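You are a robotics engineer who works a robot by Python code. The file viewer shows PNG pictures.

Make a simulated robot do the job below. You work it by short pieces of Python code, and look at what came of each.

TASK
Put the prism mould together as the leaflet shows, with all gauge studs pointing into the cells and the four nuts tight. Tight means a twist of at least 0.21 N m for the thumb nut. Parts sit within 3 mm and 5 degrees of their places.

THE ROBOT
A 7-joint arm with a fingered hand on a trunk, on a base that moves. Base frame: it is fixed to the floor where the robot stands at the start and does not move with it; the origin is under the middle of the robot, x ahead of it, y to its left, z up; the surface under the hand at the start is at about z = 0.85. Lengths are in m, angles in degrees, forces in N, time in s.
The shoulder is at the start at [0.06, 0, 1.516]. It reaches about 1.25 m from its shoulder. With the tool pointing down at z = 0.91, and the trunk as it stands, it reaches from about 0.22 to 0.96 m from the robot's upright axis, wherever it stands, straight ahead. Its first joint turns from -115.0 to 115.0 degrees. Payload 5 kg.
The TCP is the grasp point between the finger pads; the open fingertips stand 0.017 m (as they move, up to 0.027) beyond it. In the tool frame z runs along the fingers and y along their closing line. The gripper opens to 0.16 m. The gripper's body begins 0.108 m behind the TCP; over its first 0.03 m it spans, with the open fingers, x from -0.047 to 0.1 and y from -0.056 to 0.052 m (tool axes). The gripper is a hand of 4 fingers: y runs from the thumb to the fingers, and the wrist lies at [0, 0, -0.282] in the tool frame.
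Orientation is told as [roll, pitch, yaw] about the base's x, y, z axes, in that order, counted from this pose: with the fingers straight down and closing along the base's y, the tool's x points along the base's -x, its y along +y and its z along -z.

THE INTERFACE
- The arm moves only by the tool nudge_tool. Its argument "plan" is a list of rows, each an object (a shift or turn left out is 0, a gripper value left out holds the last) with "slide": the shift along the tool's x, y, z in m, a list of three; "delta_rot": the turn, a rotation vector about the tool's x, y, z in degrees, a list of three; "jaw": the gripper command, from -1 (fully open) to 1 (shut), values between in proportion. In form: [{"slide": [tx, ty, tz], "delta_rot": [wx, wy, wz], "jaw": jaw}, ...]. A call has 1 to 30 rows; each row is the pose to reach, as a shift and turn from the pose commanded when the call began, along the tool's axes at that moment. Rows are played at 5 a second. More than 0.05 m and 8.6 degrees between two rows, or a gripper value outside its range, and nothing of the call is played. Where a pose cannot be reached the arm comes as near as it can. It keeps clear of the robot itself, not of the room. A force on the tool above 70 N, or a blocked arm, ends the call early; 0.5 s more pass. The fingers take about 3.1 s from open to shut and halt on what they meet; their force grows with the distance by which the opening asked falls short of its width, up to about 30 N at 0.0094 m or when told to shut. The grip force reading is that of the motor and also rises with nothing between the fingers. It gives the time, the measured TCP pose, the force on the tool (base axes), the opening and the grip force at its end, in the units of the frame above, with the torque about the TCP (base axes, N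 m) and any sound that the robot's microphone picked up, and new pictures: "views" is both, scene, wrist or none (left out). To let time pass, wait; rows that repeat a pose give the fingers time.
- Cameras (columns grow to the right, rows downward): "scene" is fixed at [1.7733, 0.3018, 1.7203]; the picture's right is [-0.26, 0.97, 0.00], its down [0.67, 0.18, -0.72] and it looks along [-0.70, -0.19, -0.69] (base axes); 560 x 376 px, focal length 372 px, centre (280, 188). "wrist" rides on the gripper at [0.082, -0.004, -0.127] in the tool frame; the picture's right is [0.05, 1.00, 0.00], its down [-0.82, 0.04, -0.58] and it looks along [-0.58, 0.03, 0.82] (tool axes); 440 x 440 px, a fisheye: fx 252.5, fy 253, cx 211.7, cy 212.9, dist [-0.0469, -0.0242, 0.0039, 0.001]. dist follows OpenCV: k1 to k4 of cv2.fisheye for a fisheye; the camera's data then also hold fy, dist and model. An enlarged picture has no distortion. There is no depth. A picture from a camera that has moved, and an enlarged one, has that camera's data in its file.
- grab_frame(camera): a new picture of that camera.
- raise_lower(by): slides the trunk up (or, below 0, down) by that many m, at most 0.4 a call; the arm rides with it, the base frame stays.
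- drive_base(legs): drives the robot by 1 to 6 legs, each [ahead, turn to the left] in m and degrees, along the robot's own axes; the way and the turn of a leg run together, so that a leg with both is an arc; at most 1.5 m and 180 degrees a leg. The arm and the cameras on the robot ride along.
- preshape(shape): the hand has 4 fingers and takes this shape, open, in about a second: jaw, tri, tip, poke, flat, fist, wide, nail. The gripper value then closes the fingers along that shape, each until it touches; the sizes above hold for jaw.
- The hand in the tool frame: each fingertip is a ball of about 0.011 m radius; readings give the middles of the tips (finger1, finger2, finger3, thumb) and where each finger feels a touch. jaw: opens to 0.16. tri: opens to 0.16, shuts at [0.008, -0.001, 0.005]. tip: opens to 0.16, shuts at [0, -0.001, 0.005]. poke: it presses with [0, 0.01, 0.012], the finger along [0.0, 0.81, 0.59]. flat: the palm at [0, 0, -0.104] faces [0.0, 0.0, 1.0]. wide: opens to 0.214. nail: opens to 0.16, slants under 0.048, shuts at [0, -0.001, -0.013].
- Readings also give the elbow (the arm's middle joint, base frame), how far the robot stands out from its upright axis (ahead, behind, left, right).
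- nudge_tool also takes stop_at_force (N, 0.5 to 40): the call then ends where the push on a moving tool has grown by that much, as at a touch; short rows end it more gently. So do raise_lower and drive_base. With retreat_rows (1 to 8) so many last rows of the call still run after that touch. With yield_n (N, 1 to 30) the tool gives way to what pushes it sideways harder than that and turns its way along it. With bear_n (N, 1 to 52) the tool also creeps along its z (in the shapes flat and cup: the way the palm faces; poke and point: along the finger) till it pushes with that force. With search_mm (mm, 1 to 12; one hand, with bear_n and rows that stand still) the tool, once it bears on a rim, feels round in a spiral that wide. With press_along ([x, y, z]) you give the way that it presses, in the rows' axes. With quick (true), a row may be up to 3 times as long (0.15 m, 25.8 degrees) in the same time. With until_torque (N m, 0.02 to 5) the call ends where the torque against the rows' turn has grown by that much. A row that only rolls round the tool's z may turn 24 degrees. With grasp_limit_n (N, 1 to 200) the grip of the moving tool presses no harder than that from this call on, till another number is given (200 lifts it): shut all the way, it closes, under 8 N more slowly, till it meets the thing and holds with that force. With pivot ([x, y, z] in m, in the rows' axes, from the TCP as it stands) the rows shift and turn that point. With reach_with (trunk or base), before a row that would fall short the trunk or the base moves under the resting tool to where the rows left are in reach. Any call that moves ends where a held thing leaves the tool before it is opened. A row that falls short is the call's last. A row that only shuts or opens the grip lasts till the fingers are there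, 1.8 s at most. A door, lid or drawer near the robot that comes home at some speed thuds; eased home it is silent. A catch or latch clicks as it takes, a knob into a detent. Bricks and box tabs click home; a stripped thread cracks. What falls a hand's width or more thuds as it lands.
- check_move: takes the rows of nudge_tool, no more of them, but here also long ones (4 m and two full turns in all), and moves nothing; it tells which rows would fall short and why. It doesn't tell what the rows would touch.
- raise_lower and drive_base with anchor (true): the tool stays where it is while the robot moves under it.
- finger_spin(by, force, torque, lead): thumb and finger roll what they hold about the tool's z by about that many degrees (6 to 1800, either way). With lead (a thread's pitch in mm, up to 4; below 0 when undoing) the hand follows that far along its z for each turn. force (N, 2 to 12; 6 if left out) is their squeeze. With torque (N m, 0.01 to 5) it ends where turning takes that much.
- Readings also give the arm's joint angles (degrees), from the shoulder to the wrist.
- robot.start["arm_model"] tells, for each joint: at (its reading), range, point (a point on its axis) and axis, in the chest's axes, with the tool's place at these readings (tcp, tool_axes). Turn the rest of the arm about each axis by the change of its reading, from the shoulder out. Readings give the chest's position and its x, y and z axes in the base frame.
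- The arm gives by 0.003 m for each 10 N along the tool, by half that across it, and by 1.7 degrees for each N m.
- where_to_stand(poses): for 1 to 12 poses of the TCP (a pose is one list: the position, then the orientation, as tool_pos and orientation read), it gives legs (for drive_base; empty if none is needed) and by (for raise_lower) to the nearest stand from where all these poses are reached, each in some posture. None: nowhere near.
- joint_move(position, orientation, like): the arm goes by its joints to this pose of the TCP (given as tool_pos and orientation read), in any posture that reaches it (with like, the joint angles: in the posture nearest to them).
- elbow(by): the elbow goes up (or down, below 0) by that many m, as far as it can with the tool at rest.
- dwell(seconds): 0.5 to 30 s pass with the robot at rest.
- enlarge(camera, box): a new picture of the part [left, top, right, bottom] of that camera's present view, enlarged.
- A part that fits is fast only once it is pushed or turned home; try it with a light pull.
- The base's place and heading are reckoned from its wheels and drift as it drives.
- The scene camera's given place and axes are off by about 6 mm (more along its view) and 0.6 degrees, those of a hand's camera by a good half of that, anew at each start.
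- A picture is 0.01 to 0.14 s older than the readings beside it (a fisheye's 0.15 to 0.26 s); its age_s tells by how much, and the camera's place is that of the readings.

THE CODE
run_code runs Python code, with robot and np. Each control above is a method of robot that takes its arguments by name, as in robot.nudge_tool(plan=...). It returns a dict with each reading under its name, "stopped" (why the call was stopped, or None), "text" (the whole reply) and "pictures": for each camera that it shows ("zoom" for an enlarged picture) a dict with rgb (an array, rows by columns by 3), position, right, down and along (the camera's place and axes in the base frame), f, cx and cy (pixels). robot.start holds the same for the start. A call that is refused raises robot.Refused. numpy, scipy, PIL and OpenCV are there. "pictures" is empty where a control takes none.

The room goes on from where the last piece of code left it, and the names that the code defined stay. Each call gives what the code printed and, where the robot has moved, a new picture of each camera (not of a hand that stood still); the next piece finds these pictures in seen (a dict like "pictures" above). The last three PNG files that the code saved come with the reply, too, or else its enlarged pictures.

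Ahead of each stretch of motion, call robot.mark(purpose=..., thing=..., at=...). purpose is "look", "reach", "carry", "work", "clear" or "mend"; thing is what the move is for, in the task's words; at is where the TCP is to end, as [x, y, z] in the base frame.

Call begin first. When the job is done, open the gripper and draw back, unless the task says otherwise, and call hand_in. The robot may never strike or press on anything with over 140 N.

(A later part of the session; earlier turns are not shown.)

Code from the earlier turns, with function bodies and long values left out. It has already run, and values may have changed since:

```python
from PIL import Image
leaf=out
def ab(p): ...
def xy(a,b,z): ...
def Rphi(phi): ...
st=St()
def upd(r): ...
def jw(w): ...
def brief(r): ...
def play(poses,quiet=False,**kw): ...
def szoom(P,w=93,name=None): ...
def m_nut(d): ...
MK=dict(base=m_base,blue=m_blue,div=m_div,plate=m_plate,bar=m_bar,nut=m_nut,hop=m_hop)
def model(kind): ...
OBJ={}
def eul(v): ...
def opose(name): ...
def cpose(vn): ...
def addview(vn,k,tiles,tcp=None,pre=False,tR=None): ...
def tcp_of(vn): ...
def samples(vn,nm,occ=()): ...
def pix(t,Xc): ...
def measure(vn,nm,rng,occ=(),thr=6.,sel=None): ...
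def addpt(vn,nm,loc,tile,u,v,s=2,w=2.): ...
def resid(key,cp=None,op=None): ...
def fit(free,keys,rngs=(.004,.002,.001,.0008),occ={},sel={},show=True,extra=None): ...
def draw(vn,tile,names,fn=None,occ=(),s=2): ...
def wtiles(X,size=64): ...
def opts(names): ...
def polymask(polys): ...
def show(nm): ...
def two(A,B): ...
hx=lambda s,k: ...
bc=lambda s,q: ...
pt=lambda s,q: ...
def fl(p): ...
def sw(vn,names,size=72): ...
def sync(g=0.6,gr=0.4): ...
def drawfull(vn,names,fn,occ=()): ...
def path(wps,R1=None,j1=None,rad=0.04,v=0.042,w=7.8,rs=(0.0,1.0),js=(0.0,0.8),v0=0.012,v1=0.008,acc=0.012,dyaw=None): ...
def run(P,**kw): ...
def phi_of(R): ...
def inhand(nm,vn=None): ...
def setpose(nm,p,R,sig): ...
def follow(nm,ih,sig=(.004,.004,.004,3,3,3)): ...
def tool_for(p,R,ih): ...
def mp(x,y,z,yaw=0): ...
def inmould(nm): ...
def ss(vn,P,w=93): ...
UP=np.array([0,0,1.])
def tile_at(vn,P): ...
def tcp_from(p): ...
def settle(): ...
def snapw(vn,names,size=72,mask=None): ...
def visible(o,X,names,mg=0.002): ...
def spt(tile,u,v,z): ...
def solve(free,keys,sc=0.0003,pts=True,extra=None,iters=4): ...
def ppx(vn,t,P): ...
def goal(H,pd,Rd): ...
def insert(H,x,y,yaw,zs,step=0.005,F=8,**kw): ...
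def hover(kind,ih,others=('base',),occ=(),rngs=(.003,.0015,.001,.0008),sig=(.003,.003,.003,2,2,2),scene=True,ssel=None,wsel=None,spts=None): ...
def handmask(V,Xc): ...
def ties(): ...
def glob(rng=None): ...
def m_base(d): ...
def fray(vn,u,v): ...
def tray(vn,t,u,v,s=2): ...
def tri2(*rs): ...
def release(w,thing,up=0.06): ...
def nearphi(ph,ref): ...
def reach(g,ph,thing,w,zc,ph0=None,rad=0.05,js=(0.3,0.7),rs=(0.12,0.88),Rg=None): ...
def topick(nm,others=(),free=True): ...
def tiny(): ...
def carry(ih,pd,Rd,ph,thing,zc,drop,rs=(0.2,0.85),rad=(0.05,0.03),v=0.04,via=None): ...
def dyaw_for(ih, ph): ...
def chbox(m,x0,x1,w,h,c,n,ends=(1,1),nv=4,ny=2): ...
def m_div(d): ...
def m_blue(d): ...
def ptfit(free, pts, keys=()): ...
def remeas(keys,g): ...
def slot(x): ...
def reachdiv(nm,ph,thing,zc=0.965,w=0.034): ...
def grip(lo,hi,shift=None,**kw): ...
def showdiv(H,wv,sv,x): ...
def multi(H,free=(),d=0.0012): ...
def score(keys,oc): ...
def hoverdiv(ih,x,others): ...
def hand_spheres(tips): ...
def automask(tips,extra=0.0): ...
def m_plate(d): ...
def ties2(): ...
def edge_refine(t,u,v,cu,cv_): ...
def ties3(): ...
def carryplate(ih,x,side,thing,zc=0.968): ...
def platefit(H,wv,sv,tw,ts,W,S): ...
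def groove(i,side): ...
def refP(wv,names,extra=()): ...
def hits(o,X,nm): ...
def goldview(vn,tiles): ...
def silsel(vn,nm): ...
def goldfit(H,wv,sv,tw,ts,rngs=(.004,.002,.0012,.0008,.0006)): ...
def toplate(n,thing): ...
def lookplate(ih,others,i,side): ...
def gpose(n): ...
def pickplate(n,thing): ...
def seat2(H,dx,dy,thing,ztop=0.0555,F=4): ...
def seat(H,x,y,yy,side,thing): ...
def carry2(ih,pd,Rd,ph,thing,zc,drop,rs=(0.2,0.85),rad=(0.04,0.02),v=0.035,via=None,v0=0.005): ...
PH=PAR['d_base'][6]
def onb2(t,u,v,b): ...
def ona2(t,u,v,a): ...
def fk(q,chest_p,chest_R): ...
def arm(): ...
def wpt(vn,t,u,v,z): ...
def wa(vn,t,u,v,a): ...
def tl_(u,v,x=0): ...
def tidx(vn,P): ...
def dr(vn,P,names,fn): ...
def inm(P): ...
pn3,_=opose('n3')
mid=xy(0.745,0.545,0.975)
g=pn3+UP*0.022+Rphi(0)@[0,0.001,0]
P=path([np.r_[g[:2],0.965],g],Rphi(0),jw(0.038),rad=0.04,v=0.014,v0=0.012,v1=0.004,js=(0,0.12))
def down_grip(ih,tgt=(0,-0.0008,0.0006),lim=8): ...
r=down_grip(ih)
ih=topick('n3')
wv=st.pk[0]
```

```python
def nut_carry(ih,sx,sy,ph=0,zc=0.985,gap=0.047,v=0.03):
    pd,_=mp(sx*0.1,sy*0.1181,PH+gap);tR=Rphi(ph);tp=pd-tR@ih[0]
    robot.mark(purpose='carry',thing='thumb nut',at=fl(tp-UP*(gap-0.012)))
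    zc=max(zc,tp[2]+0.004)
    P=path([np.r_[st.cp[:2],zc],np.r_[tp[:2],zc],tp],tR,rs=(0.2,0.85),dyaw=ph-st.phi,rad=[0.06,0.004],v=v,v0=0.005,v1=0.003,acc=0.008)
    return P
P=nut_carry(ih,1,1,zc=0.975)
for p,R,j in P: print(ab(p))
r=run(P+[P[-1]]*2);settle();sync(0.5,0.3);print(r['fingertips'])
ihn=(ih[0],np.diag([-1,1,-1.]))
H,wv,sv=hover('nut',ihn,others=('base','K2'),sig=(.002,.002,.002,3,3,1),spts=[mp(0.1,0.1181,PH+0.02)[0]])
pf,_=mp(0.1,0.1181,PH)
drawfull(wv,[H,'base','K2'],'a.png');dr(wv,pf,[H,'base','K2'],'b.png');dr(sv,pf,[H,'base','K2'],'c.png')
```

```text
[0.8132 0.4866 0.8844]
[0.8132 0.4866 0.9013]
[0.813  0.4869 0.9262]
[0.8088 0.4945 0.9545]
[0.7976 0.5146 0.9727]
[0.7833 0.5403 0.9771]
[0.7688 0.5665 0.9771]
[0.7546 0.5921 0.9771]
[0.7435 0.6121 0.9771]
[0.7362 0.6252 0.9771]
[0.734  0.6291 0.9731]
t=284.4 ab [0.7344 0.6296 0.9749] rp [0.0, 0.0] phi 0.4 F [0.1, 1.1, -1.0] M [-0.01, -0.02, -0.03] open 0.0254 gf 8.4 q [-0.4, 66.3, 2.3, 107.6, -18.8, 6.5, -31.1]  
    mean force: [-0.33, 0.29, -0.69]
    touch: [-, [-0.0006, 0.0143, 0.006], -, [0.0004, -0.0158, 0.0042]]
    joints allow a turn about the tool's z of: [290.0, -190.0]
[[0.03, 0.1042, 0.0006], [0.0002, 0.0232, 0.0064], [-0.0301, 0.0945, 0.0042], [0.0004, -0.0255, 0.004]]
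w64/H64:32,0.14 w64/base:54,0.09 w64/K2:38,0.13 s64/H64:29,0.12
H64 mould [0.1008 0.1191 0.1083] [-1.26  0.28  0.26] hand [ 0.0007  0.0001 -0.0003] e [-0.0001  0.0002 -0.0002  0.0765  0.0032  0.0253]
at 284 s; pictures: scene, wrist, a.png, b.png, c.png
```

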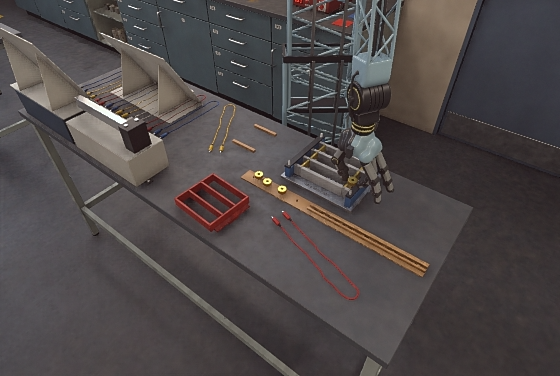

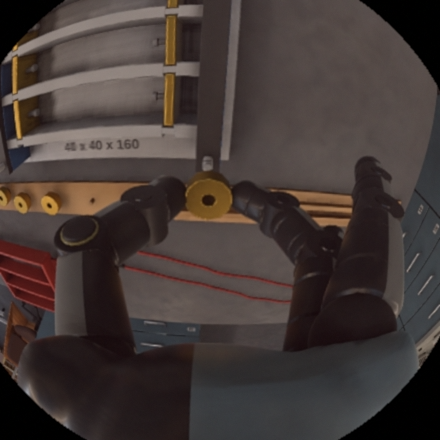

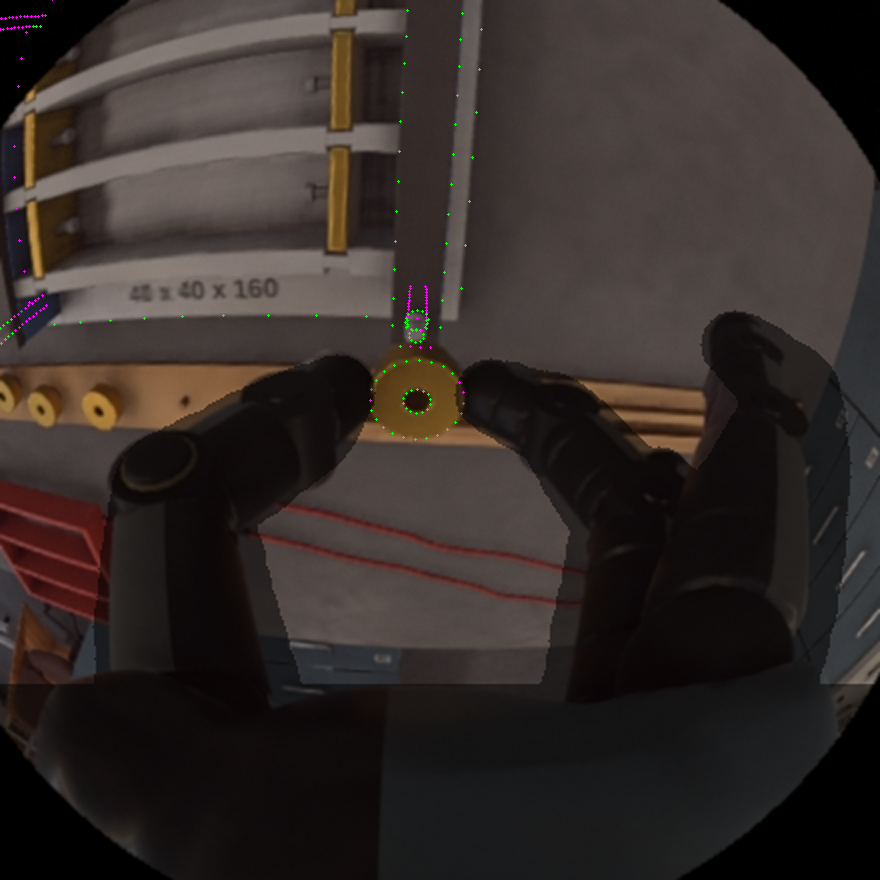

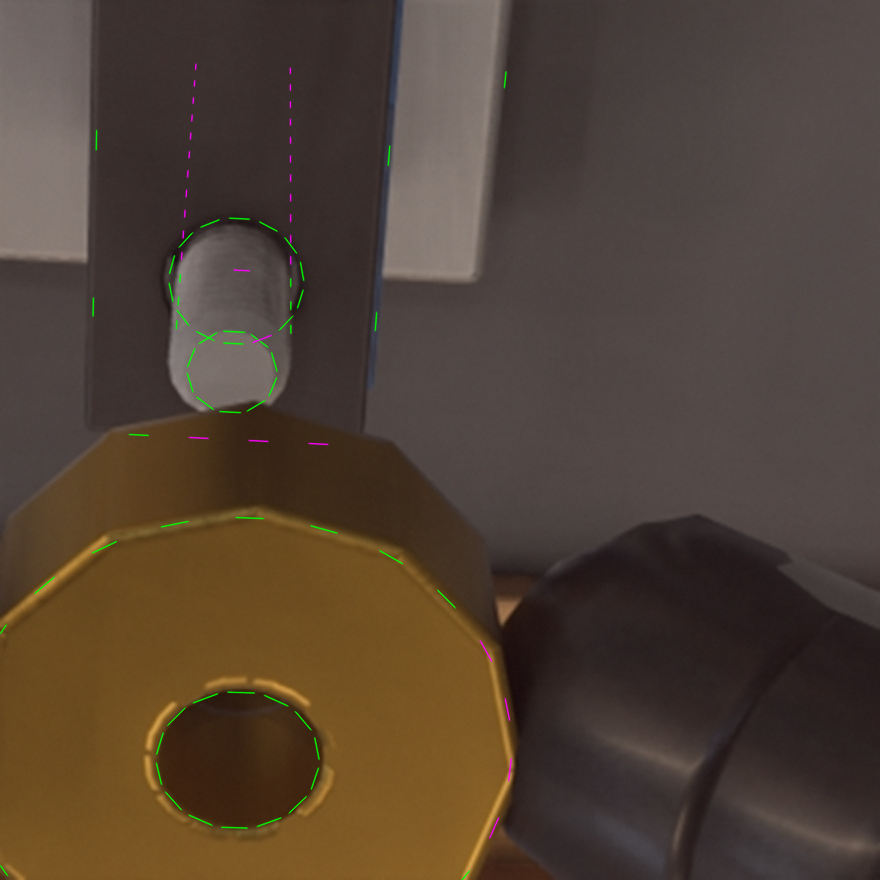

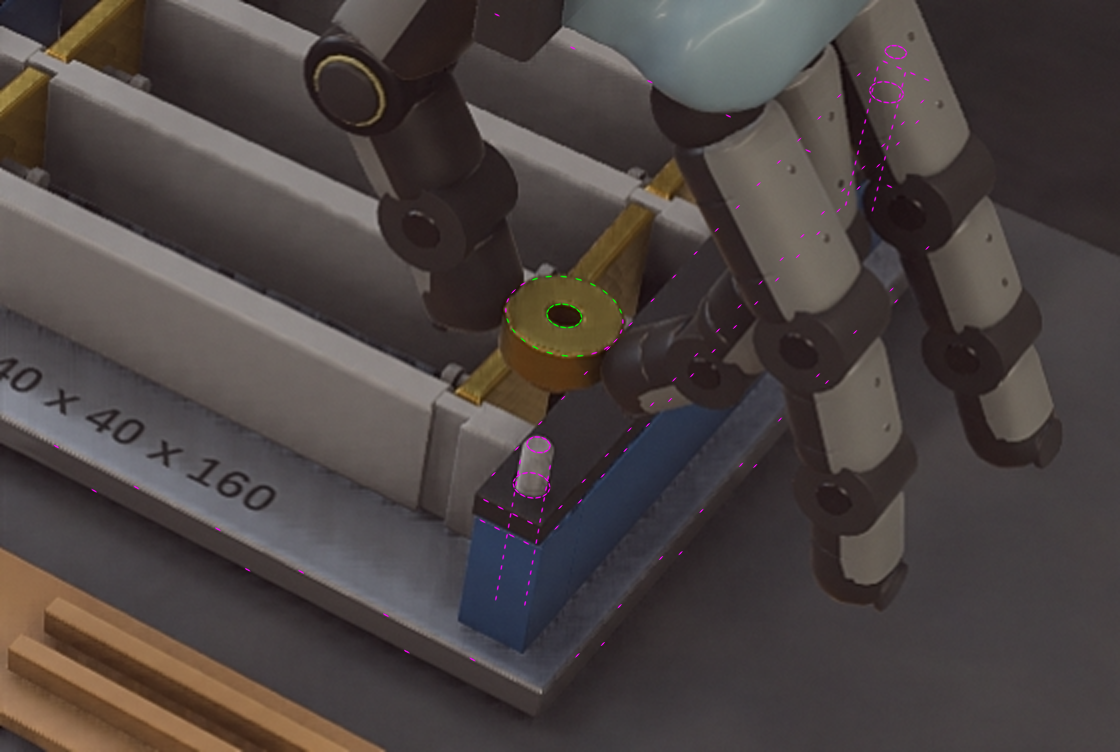

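```python
def nut_down(H,sx,sy,off=(0,0),F=3,zend=0.070):
    pH,_=opose(H);z0=inmould(H)[0][2];p0=st.p[2]
    f=lambda z:(st.cp+mp(sx*0.1+off[0],sy*0.1181+off[1],z)[0]-pH,st.cR,None)
    zs=[z for z in (0.103,0.096,0.090) if z<z0-0.003]+[0.087]
    P=[f(z) for z in zs];Q=[f(z) for z in np.arange(0.084,zend-1e-4,-0.002)]
    play(P,quiet=True)
    r=play(Q,stop_at_force=F);settle();print('nut top now at',z0+st.p[2]-p0);return r
r=nut_down(H,1,1,(0,-0.0002))
def nut_look(sx,sy,ih=None,others=('base',),sig=(.003,.003,.003,3,3,1)):
    ih=ih or ihn
    H,wv,sv=hover('nut',ih,others=others,sig=sig,spts=[mp(sx*0.1,sy*0.1181,PH+0.01)[0]])
    pf,_=mp(sx*0.1,sy*0.1181,PH+0.01)
    dr(wv,opose(H)[0],[H],'b.png');dr(sv,pf,[H],'c.png');return H,wv,sv
H,wv,sv=nut_look(1,1)
```

```text
t=288.0 ab [0.7337 0.6285 0.9356] rp [0.0, 0.0] phi 0.4 F [-0.7, -0.4, 2.1] M [-0.01, 0.02, 0.02] open 0.0255 gf 7.5 q [-0.9, 70.4, 1.7, 104.9, -18.9, 4.9, -30.9] STOP stopped in row 8: the force on the tool changed by as much as was asked; the commanded pose now lies on the row's line, as far along as the tool got
    touch: [-, [-0.0006, 0.0142, 0.0053], -, [0.0006, -0.0154, 0.0039]]
    joints allow a turn about the tool's z of: [290.0, -190.0]
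    stopped in row 8: the force on the tool changed by as much as was asked; the commanded pose now lies on the row's line, as far along as the tool got
nut top now at 0.07140143119132658
w65/H65:31,0.13 w65/base:32,0.10 s65/H65:29,0.12
H65 mould [0.1    0.118  0.0722] [-0.25  0.63  0.27] hand [ 0.0009 -0.0002 -0.0006] e [ 0.0005  0.      0.0003 -0.0222 -0.0045 -0.0105]
at 288 s; pictures: scene, wrist, b.png, c.png
```

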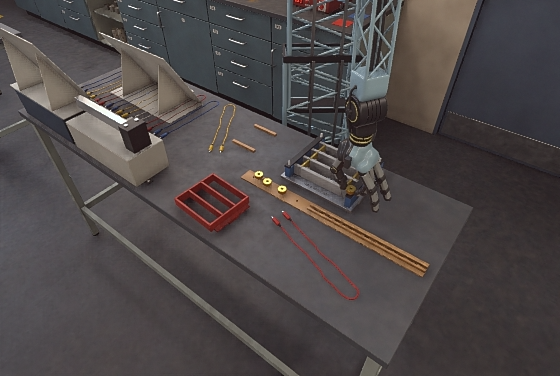

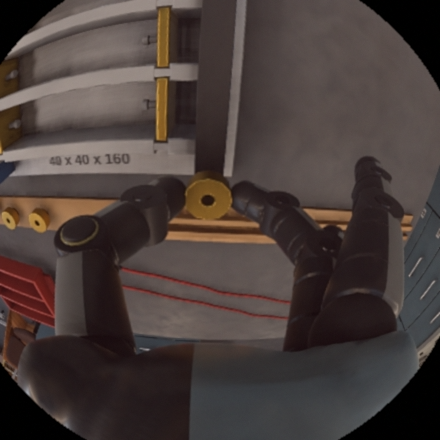

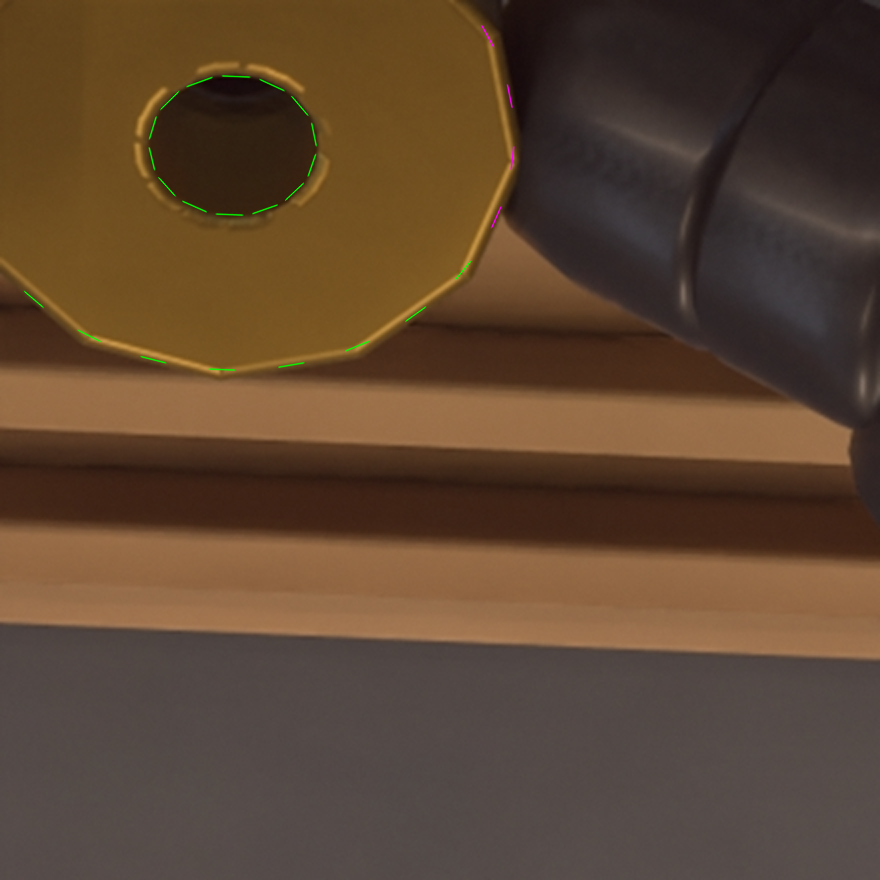

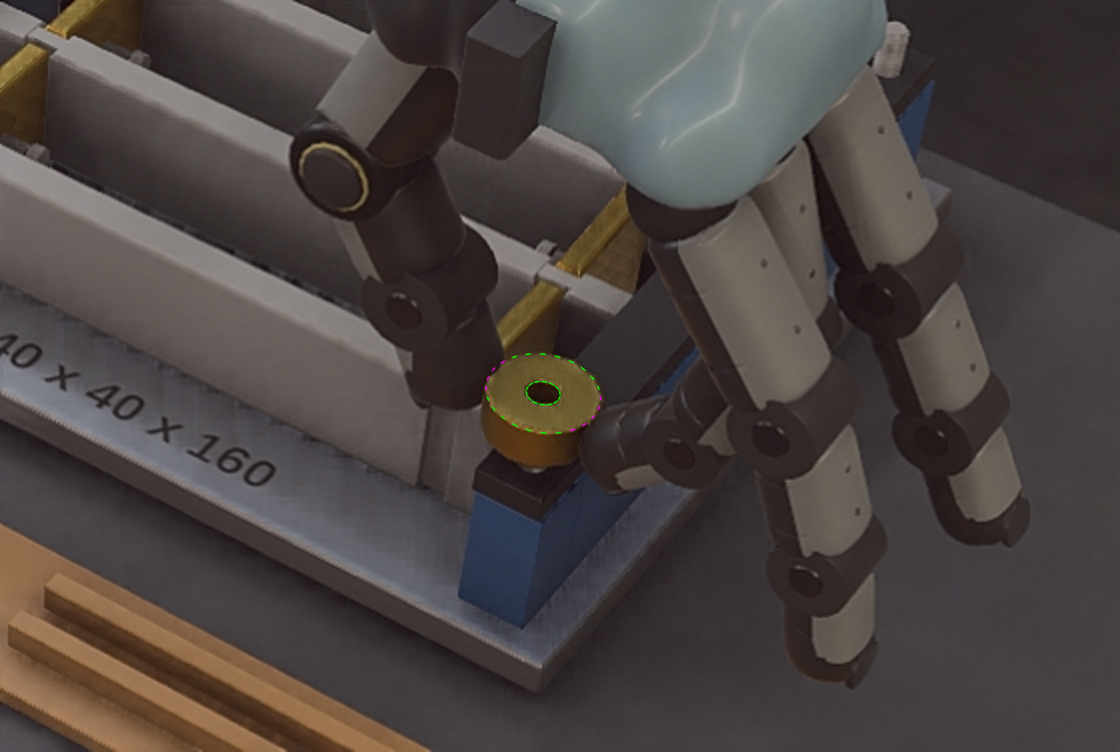

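```python
robot.mark(purpose='work',thing='thumb nut',at=fl(st.p-UP*0.005))
r=robot.finger_spin(by=360,force=6,torque=0.28,lead=1.25);upd(r);print(r['text'])
settle();st.cp=st.p.copy();st.cR=st.R.copy()
H,wv,sv=nut_look(1,1)
```

```text
clock: 309.1
tool_pos: [0.9163, 0.2979, 0.9357]
orientation: [0.3, 0.2, 157.0]
wrist_force: [0.9, -0.2, 0.8]
mean force: [-0.16, 0.69, -0.23]
moment: [-0.03, -0.04, -0.02]
opening: 0.0367
gripper_force: 0.1
shape: tip
fingertips: [[0.0302, 0.1241, -0.015], [0.0002, 0.0297, 0.0062], [-0.0297, 0.1252, -0.0147], [0.0001, -0.031, 0.0039]]
joint angles: [-10.5, 71.2, -9.1, 105.0, 63.3, 9.3, 74.0]
elbow: [0.8194, 0.3316, 1.6662]
trunk travel left (down, up): [-0.902, 0.088]
robot x, y, heading: [0.327, 0.0978, 16.7]
stands out: [0.716, 0.31, 0.35, 0.35]
chest position: [0.3281, 0.0982, 1.5452]
chest axes: [[0.9581, 0.2864, -0.0001], [-0.2864, 0.9581, -0.0001], [0.0001, 0.0001, 1.0]]
fingers rolled: 360.0
strokes: 3
w66/H66:38,0.08 w66/base:67,0.12 s66/H66:37,0.12
H66 mould [0.0999 0.118  0.071 ] [  0.51  -2.18 179.68] hand [ 0.0011 -0.0003 -0.001 ] e [-0.0003 -0.0002 -0.0003 -0.0595  0.0127 -0.0399]
at 309 s; pictures: scene, wrist, b.png, c.png
```

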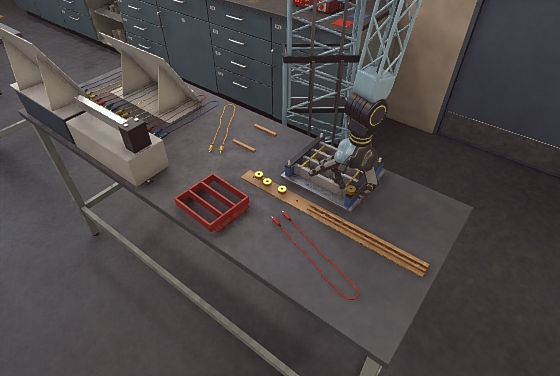

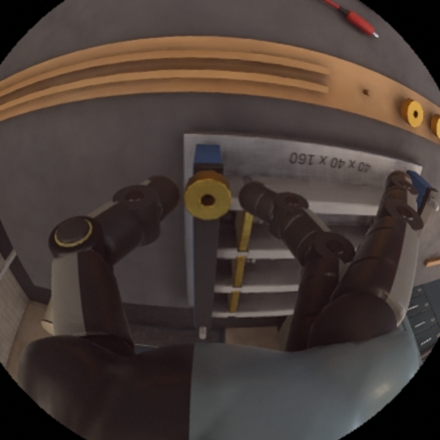

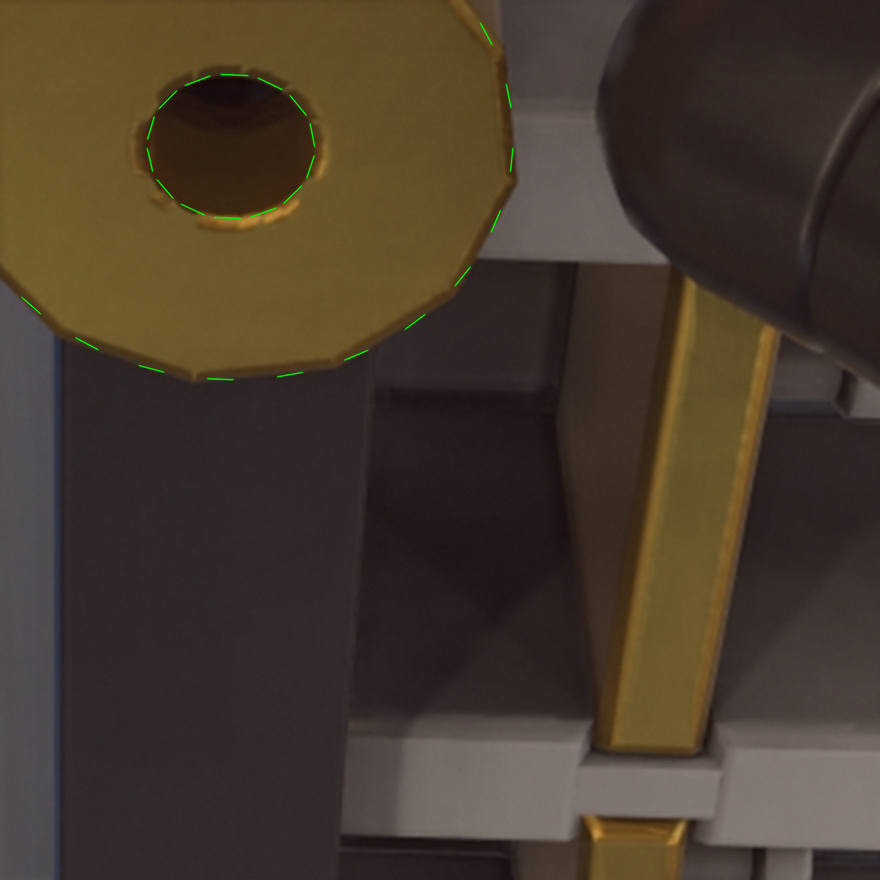

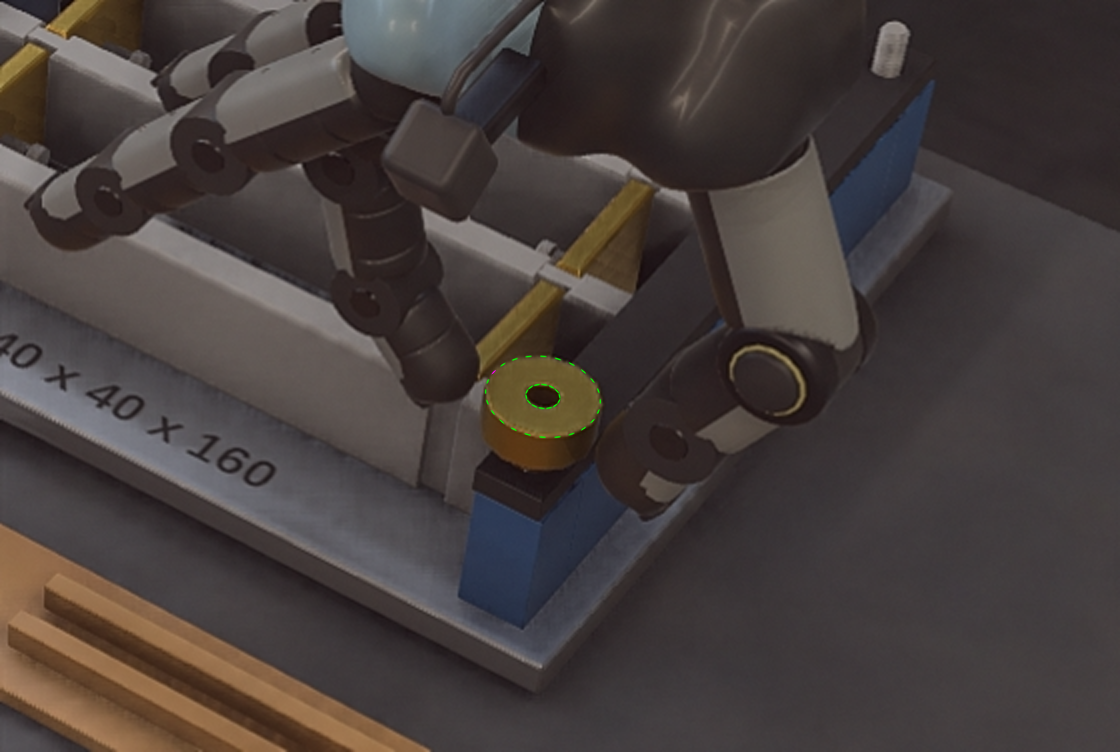

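```python
st.phi=-180.5
PIV=np.array([0.0004,-0.0012,0])
def steps(tot,vmax=23.5,acc=8.0):
    n=1
    while True:
        v=np.minimum(vmax,acc*np.minimum(np.arange(1,n+1),np.arange(n,0,-1)))
        if v.sum()>=abs(tot): break
        n+=1
    return np.cumsum(v)/v.sum()*tot
def turn(tot,dz,vmax=23.5,acc=8.0,jaw_end=None,shift=(0,0),**kw):
    # tot>0: clockwise seen from above; dz>0 down
    th=steps(tot,vmax,acc)
    rows=[dict(slide=[float(shift[0]*min(1,2*a/tot)),float(shift[1]*min(1,2*a/tot)),float(dz*a/tot)],delta_rot=[0,0,float(a)]) for a in th]
    if jaw_end is not None: rows.append(dict(rows[-1],jaw=float(jaw_end)));st.jaw=jaw_end
    ph0=st.phi
    r=robot.nudge_tool(plan=rows,pivot=[float(x) for x in PIV],**kw);upd(r)
    done=tot
    if r['stopped']:
        import re
        m=re.search(r'row (\d+)',r['stopped']);done=th[min(len(th),int(m.group(1)))-1] if m else tot
    e=ph0-done;st.phi=e+((phi_of(st.R)-e+180)%360-180)
    brief(r);settle();st.cp=st.p.copy();st.cR=st.R.copy();print('   phi',round(st.phi,1),'tips',r['fingertips'][1],r['fingertips'][3]);return r
c=robot.check_move(plan=[dict(delta_rot=[0,0,-a]) for a in (80,160,240,330)]);print(c['text'])
robot.mark(purpose='work',thing='thumb nut',at=fl(st.p-UP*0.001))
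r=turn(-330,0.0,jaw_end=1.0,grasp_limit_n=7)
```

```text
every row is in reach
fingertips at the last pose, as now bent (base frame): [[0.837, 0.2, 0.95], [0.894, 0.281, 0.928], [0.8, 0.248, 0.949], [0.942, 0.318, 0.93]]
t=313.8 ab [0.733  0.6259 0.9359] rp [0.1, 0.5] phi 149.5 F [0.0, 0.4, 0.7] M [0.01, 0.03, -0.05] open 0.0255 gf 7.1 q [13.2, 72.9, 17.8, 105.1, -81.6, 17.7, -127.0]  
    touch: [-, [0.0024, 0.0144, 0.0057], -, [-0.0021, -0.0157, 0.0037]]
    joints allow a turn about the tool's z of: [360.0, -40.0]
   phi 149.5 tips [-0.0008, 0.0219, 0.0056] [-0.0001, -0.0263, 0.004]
at 314 s; pictures: scene, wrist
```

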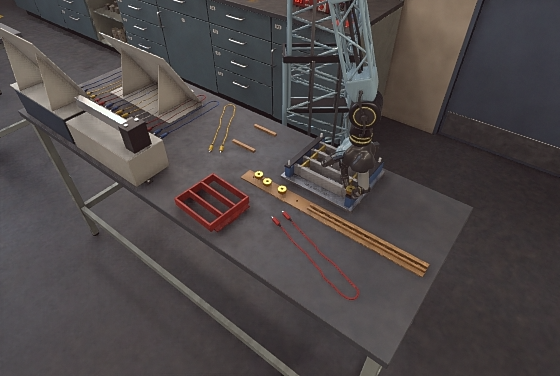

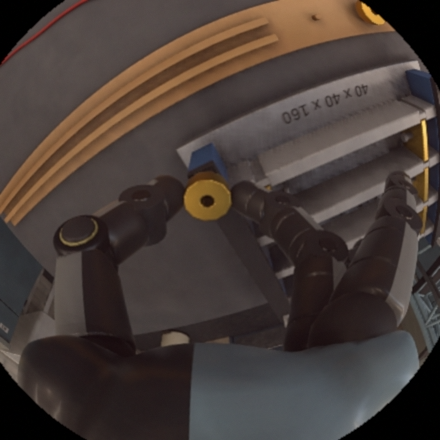

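```python
r=turn(400,0.0012,until_torque=0.09)
H,wv,sv=nut_look(1,1)
```

```text
t=318.1 ab [0.7321 0.6298 0.9329] rp [-0.1, 0.3] phi 109.3 F [0.6, -0.7, -0.4] M [-0.07, -0.07, 0.07] open 0.0237 gf 6.9 q [-18.9, 73.5, -18.5, 104.7, 81.1, 17.7, 132.6]  
    touch: [-, [0.0001, 0.0132, 0.0062], -, [-0.0011, -0.0152, 0.0038]]
    joints allow a turn about the tool's z of: [40.0, -360.0]
   phi -250.7 tips [-0.0005, 0.0219, 0.0063] [0.0003, -0.0252, 0.0043]
w67/H67:31,0.13 w67/base:24,0.22 s67/H67:0,-1.00
H67 mould [0.0997 0.1167 0.0691] [  0.89   0.86 109.26] hand [ 0.0012 -0.0004 -0.0008] e [ 0.0003 -0.0001 -0.     -0.0061 -0.0286 -0.0073]
at 318 s; pictures: scene, wrist, b.png, c.png
```

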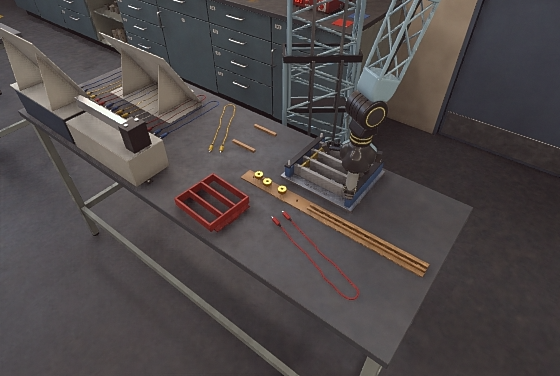

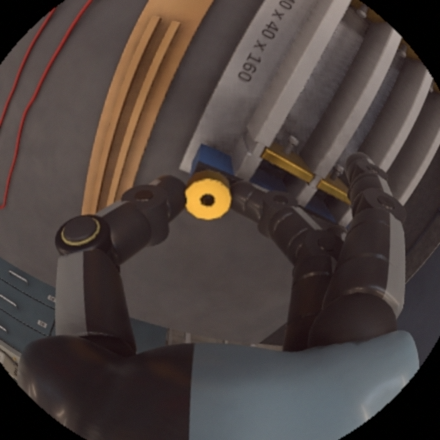

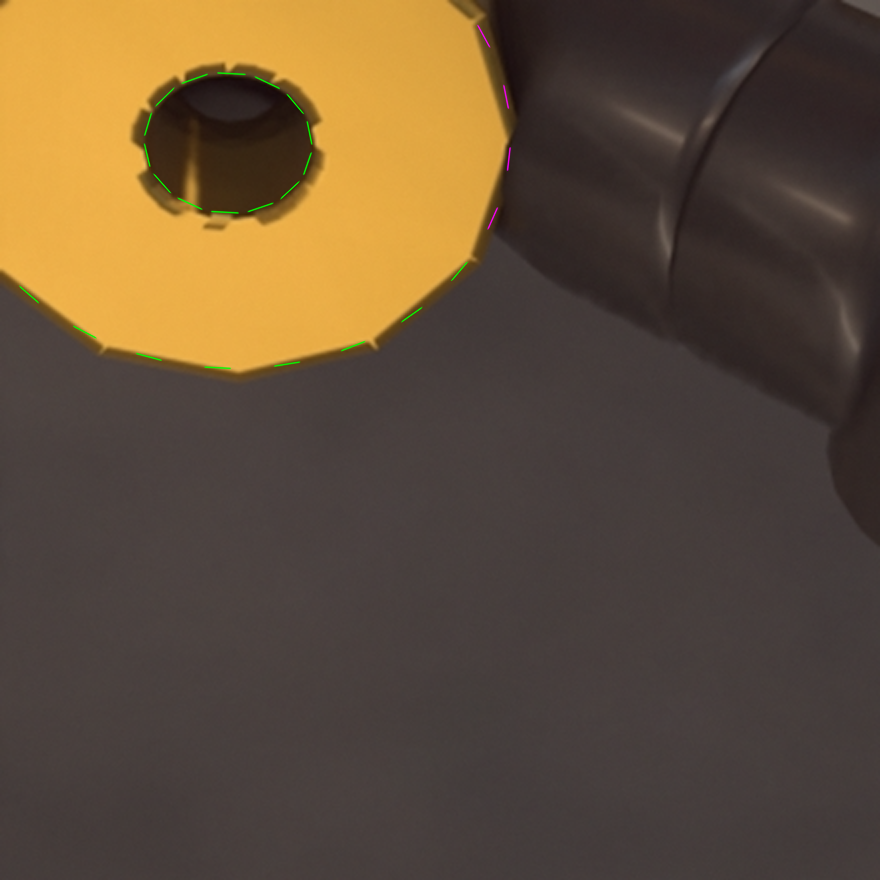

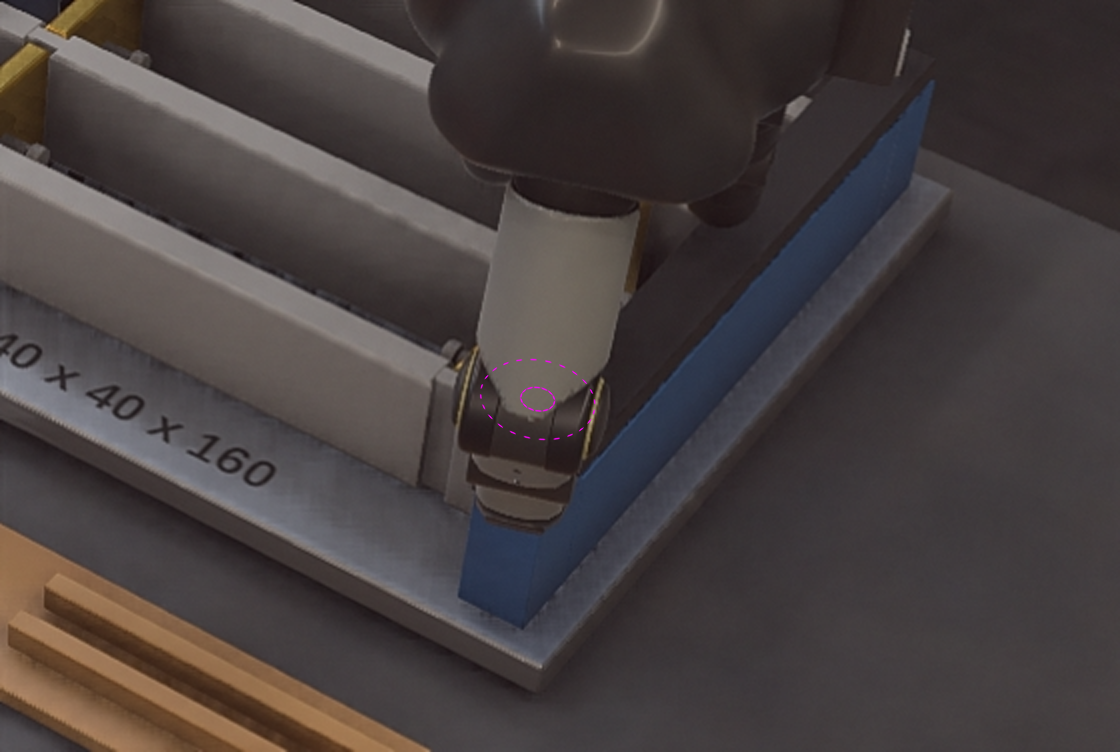

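```python
def rewind(tot,dz,lim=7,w=0.036,shift=(0,0)):
    play([(st.cp,st.cR,jw(w))],quiet=True)
    return turn(-tot,dz,jaw_end=1.0,grasp_limit_n=lim,shift=shift)
r=rewind(400,-0.0014)
r=turn(400,0.0013,until_torque=0.09)
H,wv,sv=nut_look(1,1)
```

```text
t=325.1 ab [0.7336 0.6278 0.934 ] rp [0.0, 0.7] phi 149.7 F [1.0, -0.1, 0.0] M [0.03, -0.01, 0.01] open 0.0227 gf 7.0 q [12.8, 72.7, 17.5, 105.2, -81.8, 17.5, -126.8]  
    touch: [-, [0.0001, 0.0131, 0.0061], -, [-0.0005, -0.0141, 0.0037]]
    joints allow a turn about the tool's z of: [360.0, -40.0]
   phi 149.7 tips [0.0001, 0.0211, 0.0058] [-0.0003, -0.0245, 0.0039]
t=329.6 ab [0.7328 0.6279 0.9316] rp [-0.1, 0.4] phi 109.4 F [1.2, -1.1, 0.4] M [-0.01, 0.03, -0.01] open 0.0228 gf 7.6 q [-18.9, 73.5, -18.6, 104.6, 80.7, 17.6, 132.8]  
    touch: [-, [-0.0004, 0.0125, 0.0058], -, [0.0006, -0.014, 0.0041]]
    joints allow a turn about the tool's z of: [40.0, -360.0]
   phi -250.6 tips [0.0001, 0.0211, 0.0058] [-0.0003, -0.0245, 0.0039]
w68/H68:31,0.13 w68/base:34,0.13 s68/H68:0,-1.00
H68 mould [0.1003 0.117  0.0686] [ -0.29   0.61 109.47] hand [ 0.0015  0.0001 -0.0004] e [ 0.0005 -0.0001  0.     -0.002  -0.0557  0.0463]
at 330 s; pictures: scene, wrist, b.png, c.png
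```

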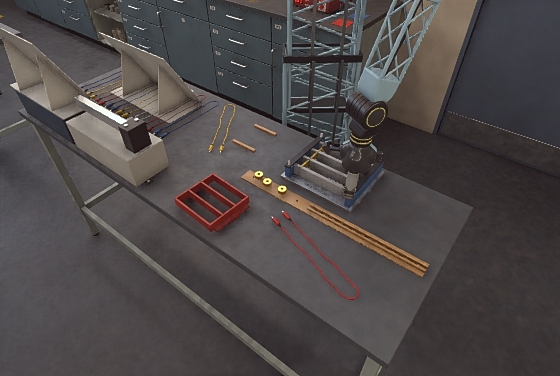

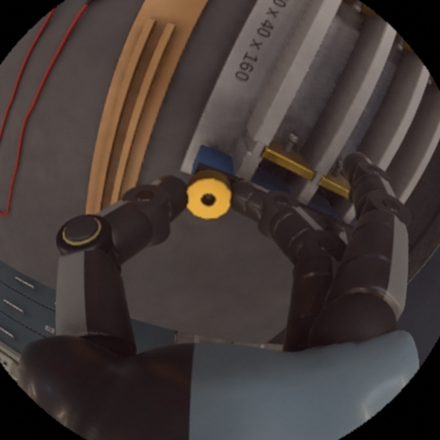

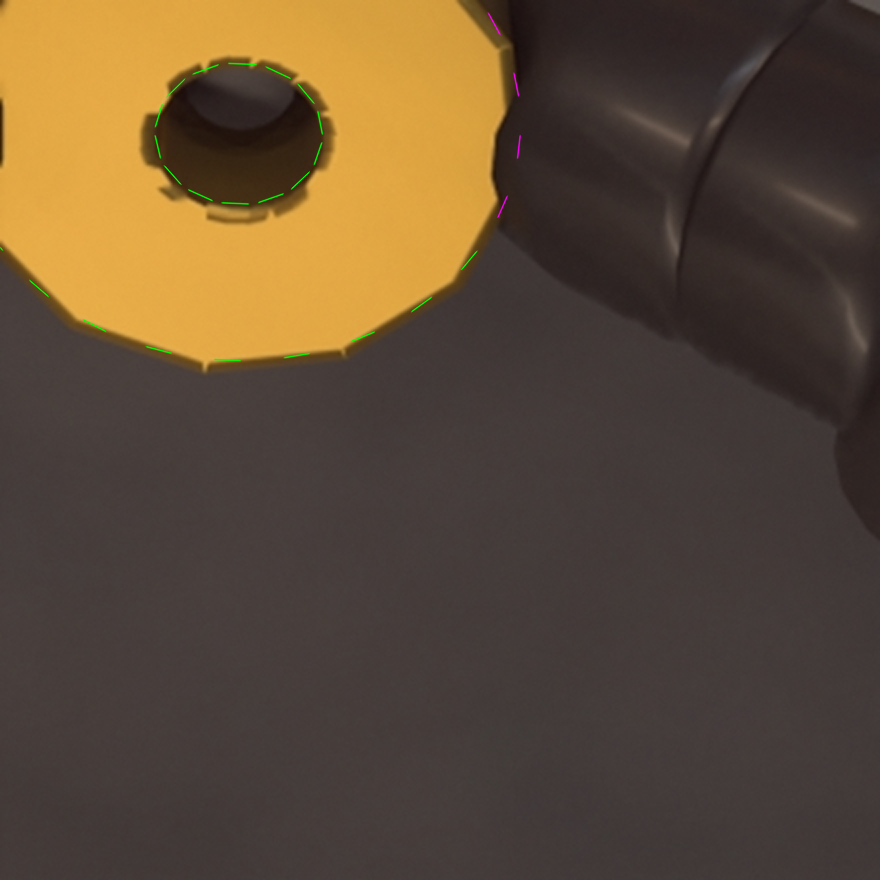

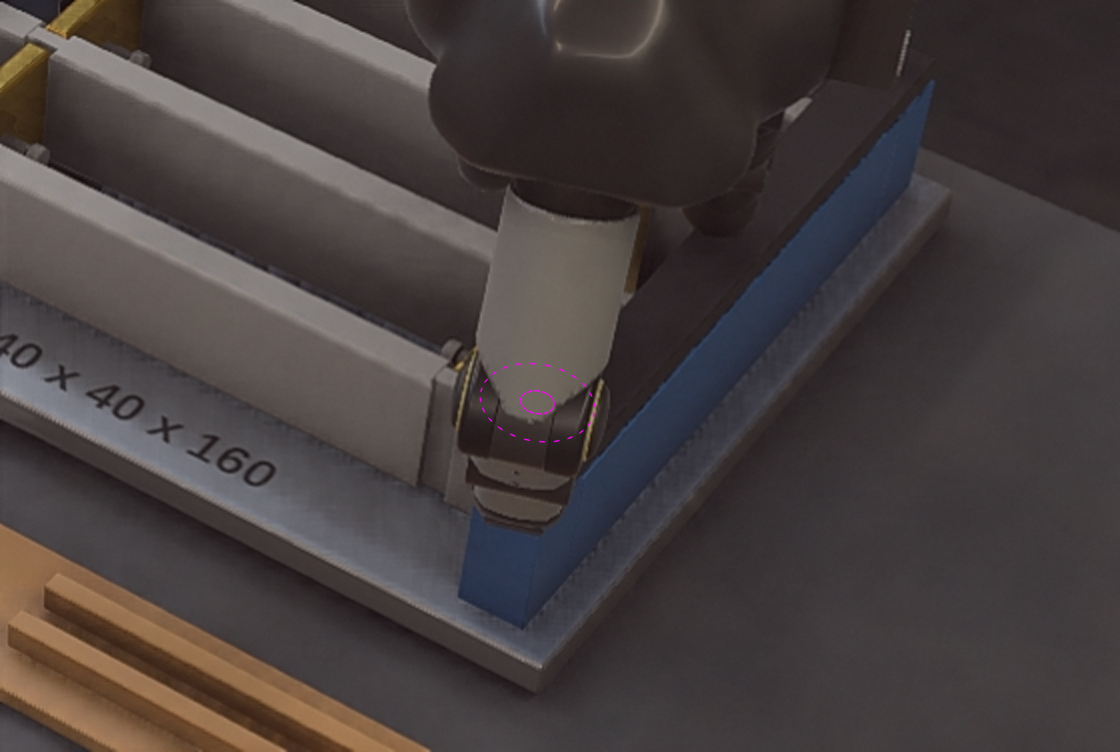

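```python
r=rewind(400,-0.0016)
r=turn(400,0.0013,until_torque=0.09)
H,wv,sv=nut_look(1,1)
```

```text
t=336.6 ab [0.7343 0.6287 0.9347] rp [0.2, 0.6] phi 149.5 F [1.2, 1.4, -0.3] M [-0.01, -0.02, 0.04] open 0.023 gf 6.7 q [13.7, 72.8, 18.5, 105.1, -81.3, 18.3, -127.6]  
    touch: [-, [-0.001, 0.0131, 0.0062], -, [0.0013, -0.0157, 0.0037]]
    joints allow a turn about the tool's z of: [360.0, -40.0]
   phi 149.5 tips [-0.0003, 0.0225, 0.0057] [0.0003, -0.0252, 0.0041]
t=341.4 ab [0.7324 0.6295 0.9334] rp [0.0, 0.2] phi 110.0 F [-0.5, -0.4, 0.5] M [-0.01, 0.03, 0.18] open 0.0229 gf 7.1 q [-19.1, 73.2, -18.8, 104.8, 80.5, 18.0, 132.3] STOP stopped in row 19: the torque grew by the amount asked; the commanded pose is now the measured one
    touch: [-, [-0.0024, 0.0139, 0.0062], -, [0.0017, -0.0148, 0.0038]]
    joints allow a turn about the tool's z of: [40.0, -360.0]
    stopped in row 19: the torque grew by the amount asked; the commanded pose is now the measured one
   phi -250.0 tips [-0.0003, 0.0225, 0.0057] [0.0003, -0.0252, 0.0041]
w69/H69:31,0.15 w69/base:34,0.21 s69/H69:0,-1.00
H69 mould [0.1004 0.1171 0.0675] [  0.35   0.97 110.12] hand [0.0017 0.0002 0.0008] e [ 0.0001  0.0002 -0.      0.0063 -0.0736 -0.0025]
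at 341 s; pictures: scene, wrist, b.png, c.png
```

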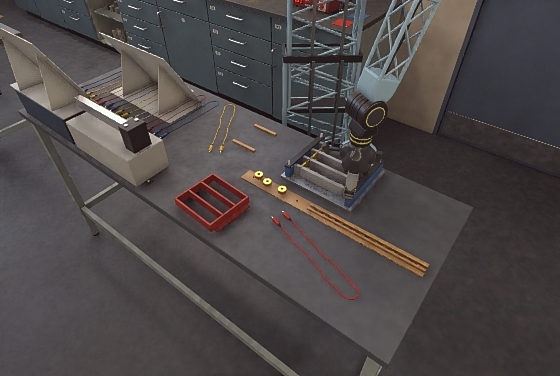

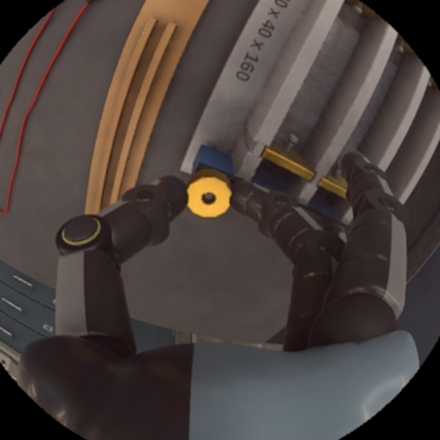

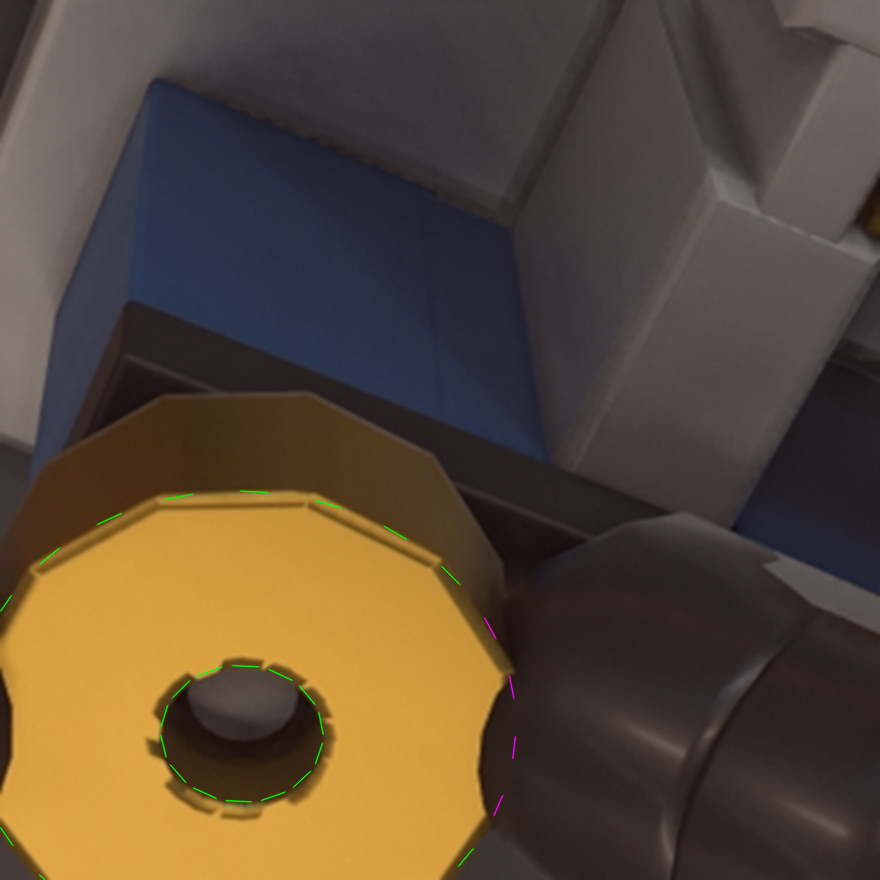

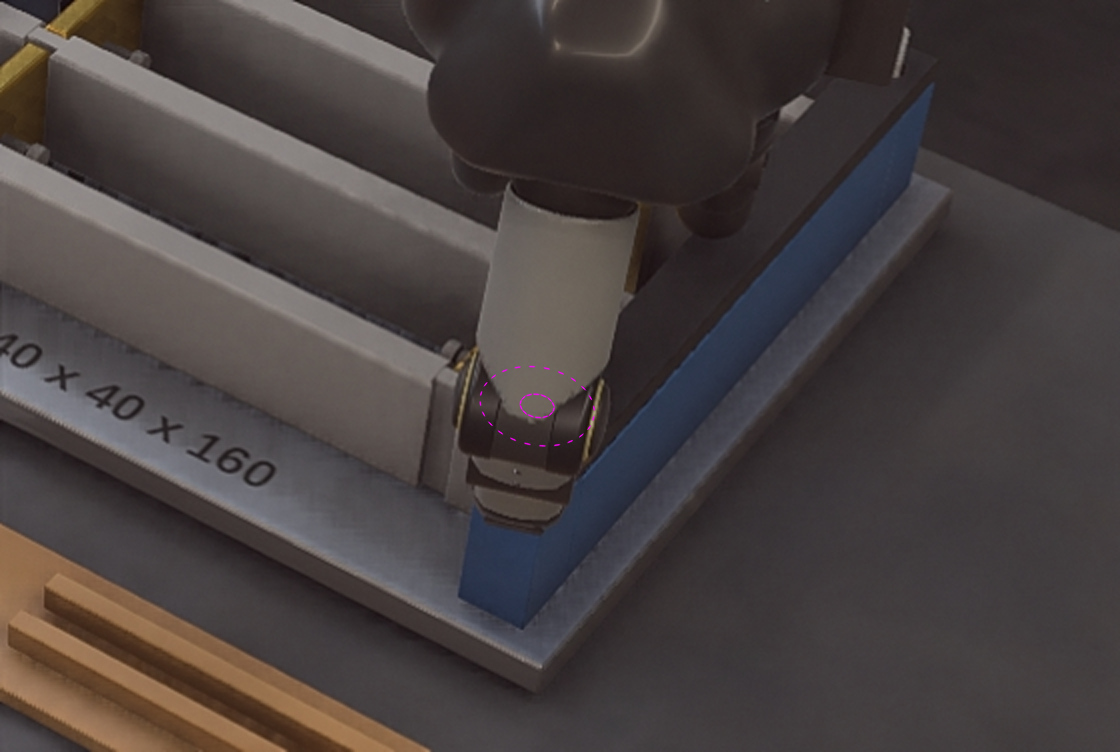

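```python
r=play([(st.cp,st.cR,1.0)]*3,grasp_limit_n=18);m0=r['moment'][2];print(r['fingertips'])
r=turn(28,0.0,vmax=2.0,acc=2.0,until_torque=float(max(0.06,0.31-m0)))
```

```text
t=342.1 ab [0.7324 0.6295 0.9332] rp [-0.1, 0.3] phi 110.2 F [0.2, -0.7, 0.8] M [0.0, -0.04, 0.19] open 0.0221 gf 18.3 q [-19.0, 73.3, -18.8, 104.8, 80.5, 18.0, 132.2]  
    mean force: [0.73, -0.54, -0.08]
    touch: [-, [-0.0018, 0.0142, 0.006], -, [0.0016, -0.0155, 0.0042]]
    joints allow a turn about the tool's z of: [40.0, -360.0]
[[0.0297, 0.0947, 0.0044], [-0.0001, 0.0212, 0.006], [-0.03, 0.0964, 0.0033], [-0.0001, -0.0241, 0.004]]
t=346.0 ab [0.7326 0.6298 0.9331] rp [0.1, 0.4] phi 82.2 F [-0.4, -0.9, 0.0] M [-0.06, 0.0, 0.27] open 0.0221 gf 17.9 q [-21.6, 74.2, -21.7, 104.5, 82.1, 20.8, 160.5]  
    touch: [-, [-0.0018, 0.0141, 0.0056], -, [0.0022, -0.0151, 0.0043]]
    joints allow a turn about the tool's z of: [10.0, -360.0]
   phi -277.8 tips [-0.0001, 0.0212, 0.006] [-0.0001, -0.0241, 0.004]
at 346 s; pictures: scene, wrist
```

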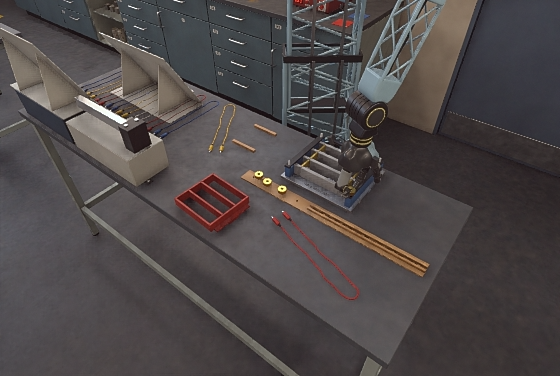

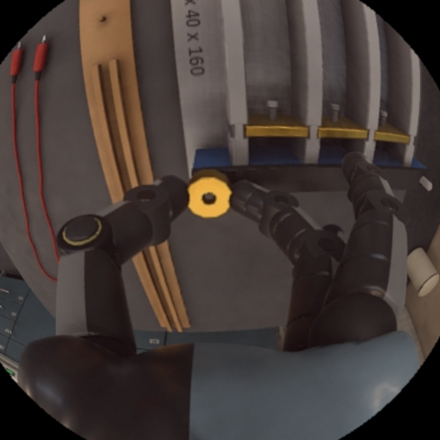

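```python
r=turn(8,0.0,vmax=3.0,acc=3.0,until_torque=0.08)
ms=[r['moment'][2]]
r=robot.dwell(seconds=0.5);upd(r);ms.append(r['moment'][2]);print(ms)
H,wv,sv=nut_look(1,1)
```

```text
t=346.8 ab [0.7325 0.6299 0.9331] rp [-0.2, 0.3] phi 74.4 F [-0.3, -1.4, 0.5] M [-0.02, 0.02, 0.32] open 0.0221 gf 18.4 q [-21.8, 74.3, -21.9, 104.6, 83.1, 20.9, 167.6]  
    touch: [-, [-0.0022, 0.0135, 0.0061], -, [0.002, -0.0145, 0.0035]]
    joints allow a turn about the tool's z of: [0.0, -360.0]
   phi -285.6 tips [-0.0001, 0.0212, 0.006] [-0.0001, -0.0241, 0.004]
[0.32, 0.22]
w70/H70:30,0.10 w70/base:44,0.12 s70/H70:21,0.07
H70 mould [0.1    0.1178 0.0667] [ 1.26  1.19 74.46] hand [0.0006 0.0004 0.002 ] e [ 0.0008  0.001   0.0006  0.0088  0.0147 -0.0998]
at 347 s; pictures: scene, wrist, b.png, c.png
```

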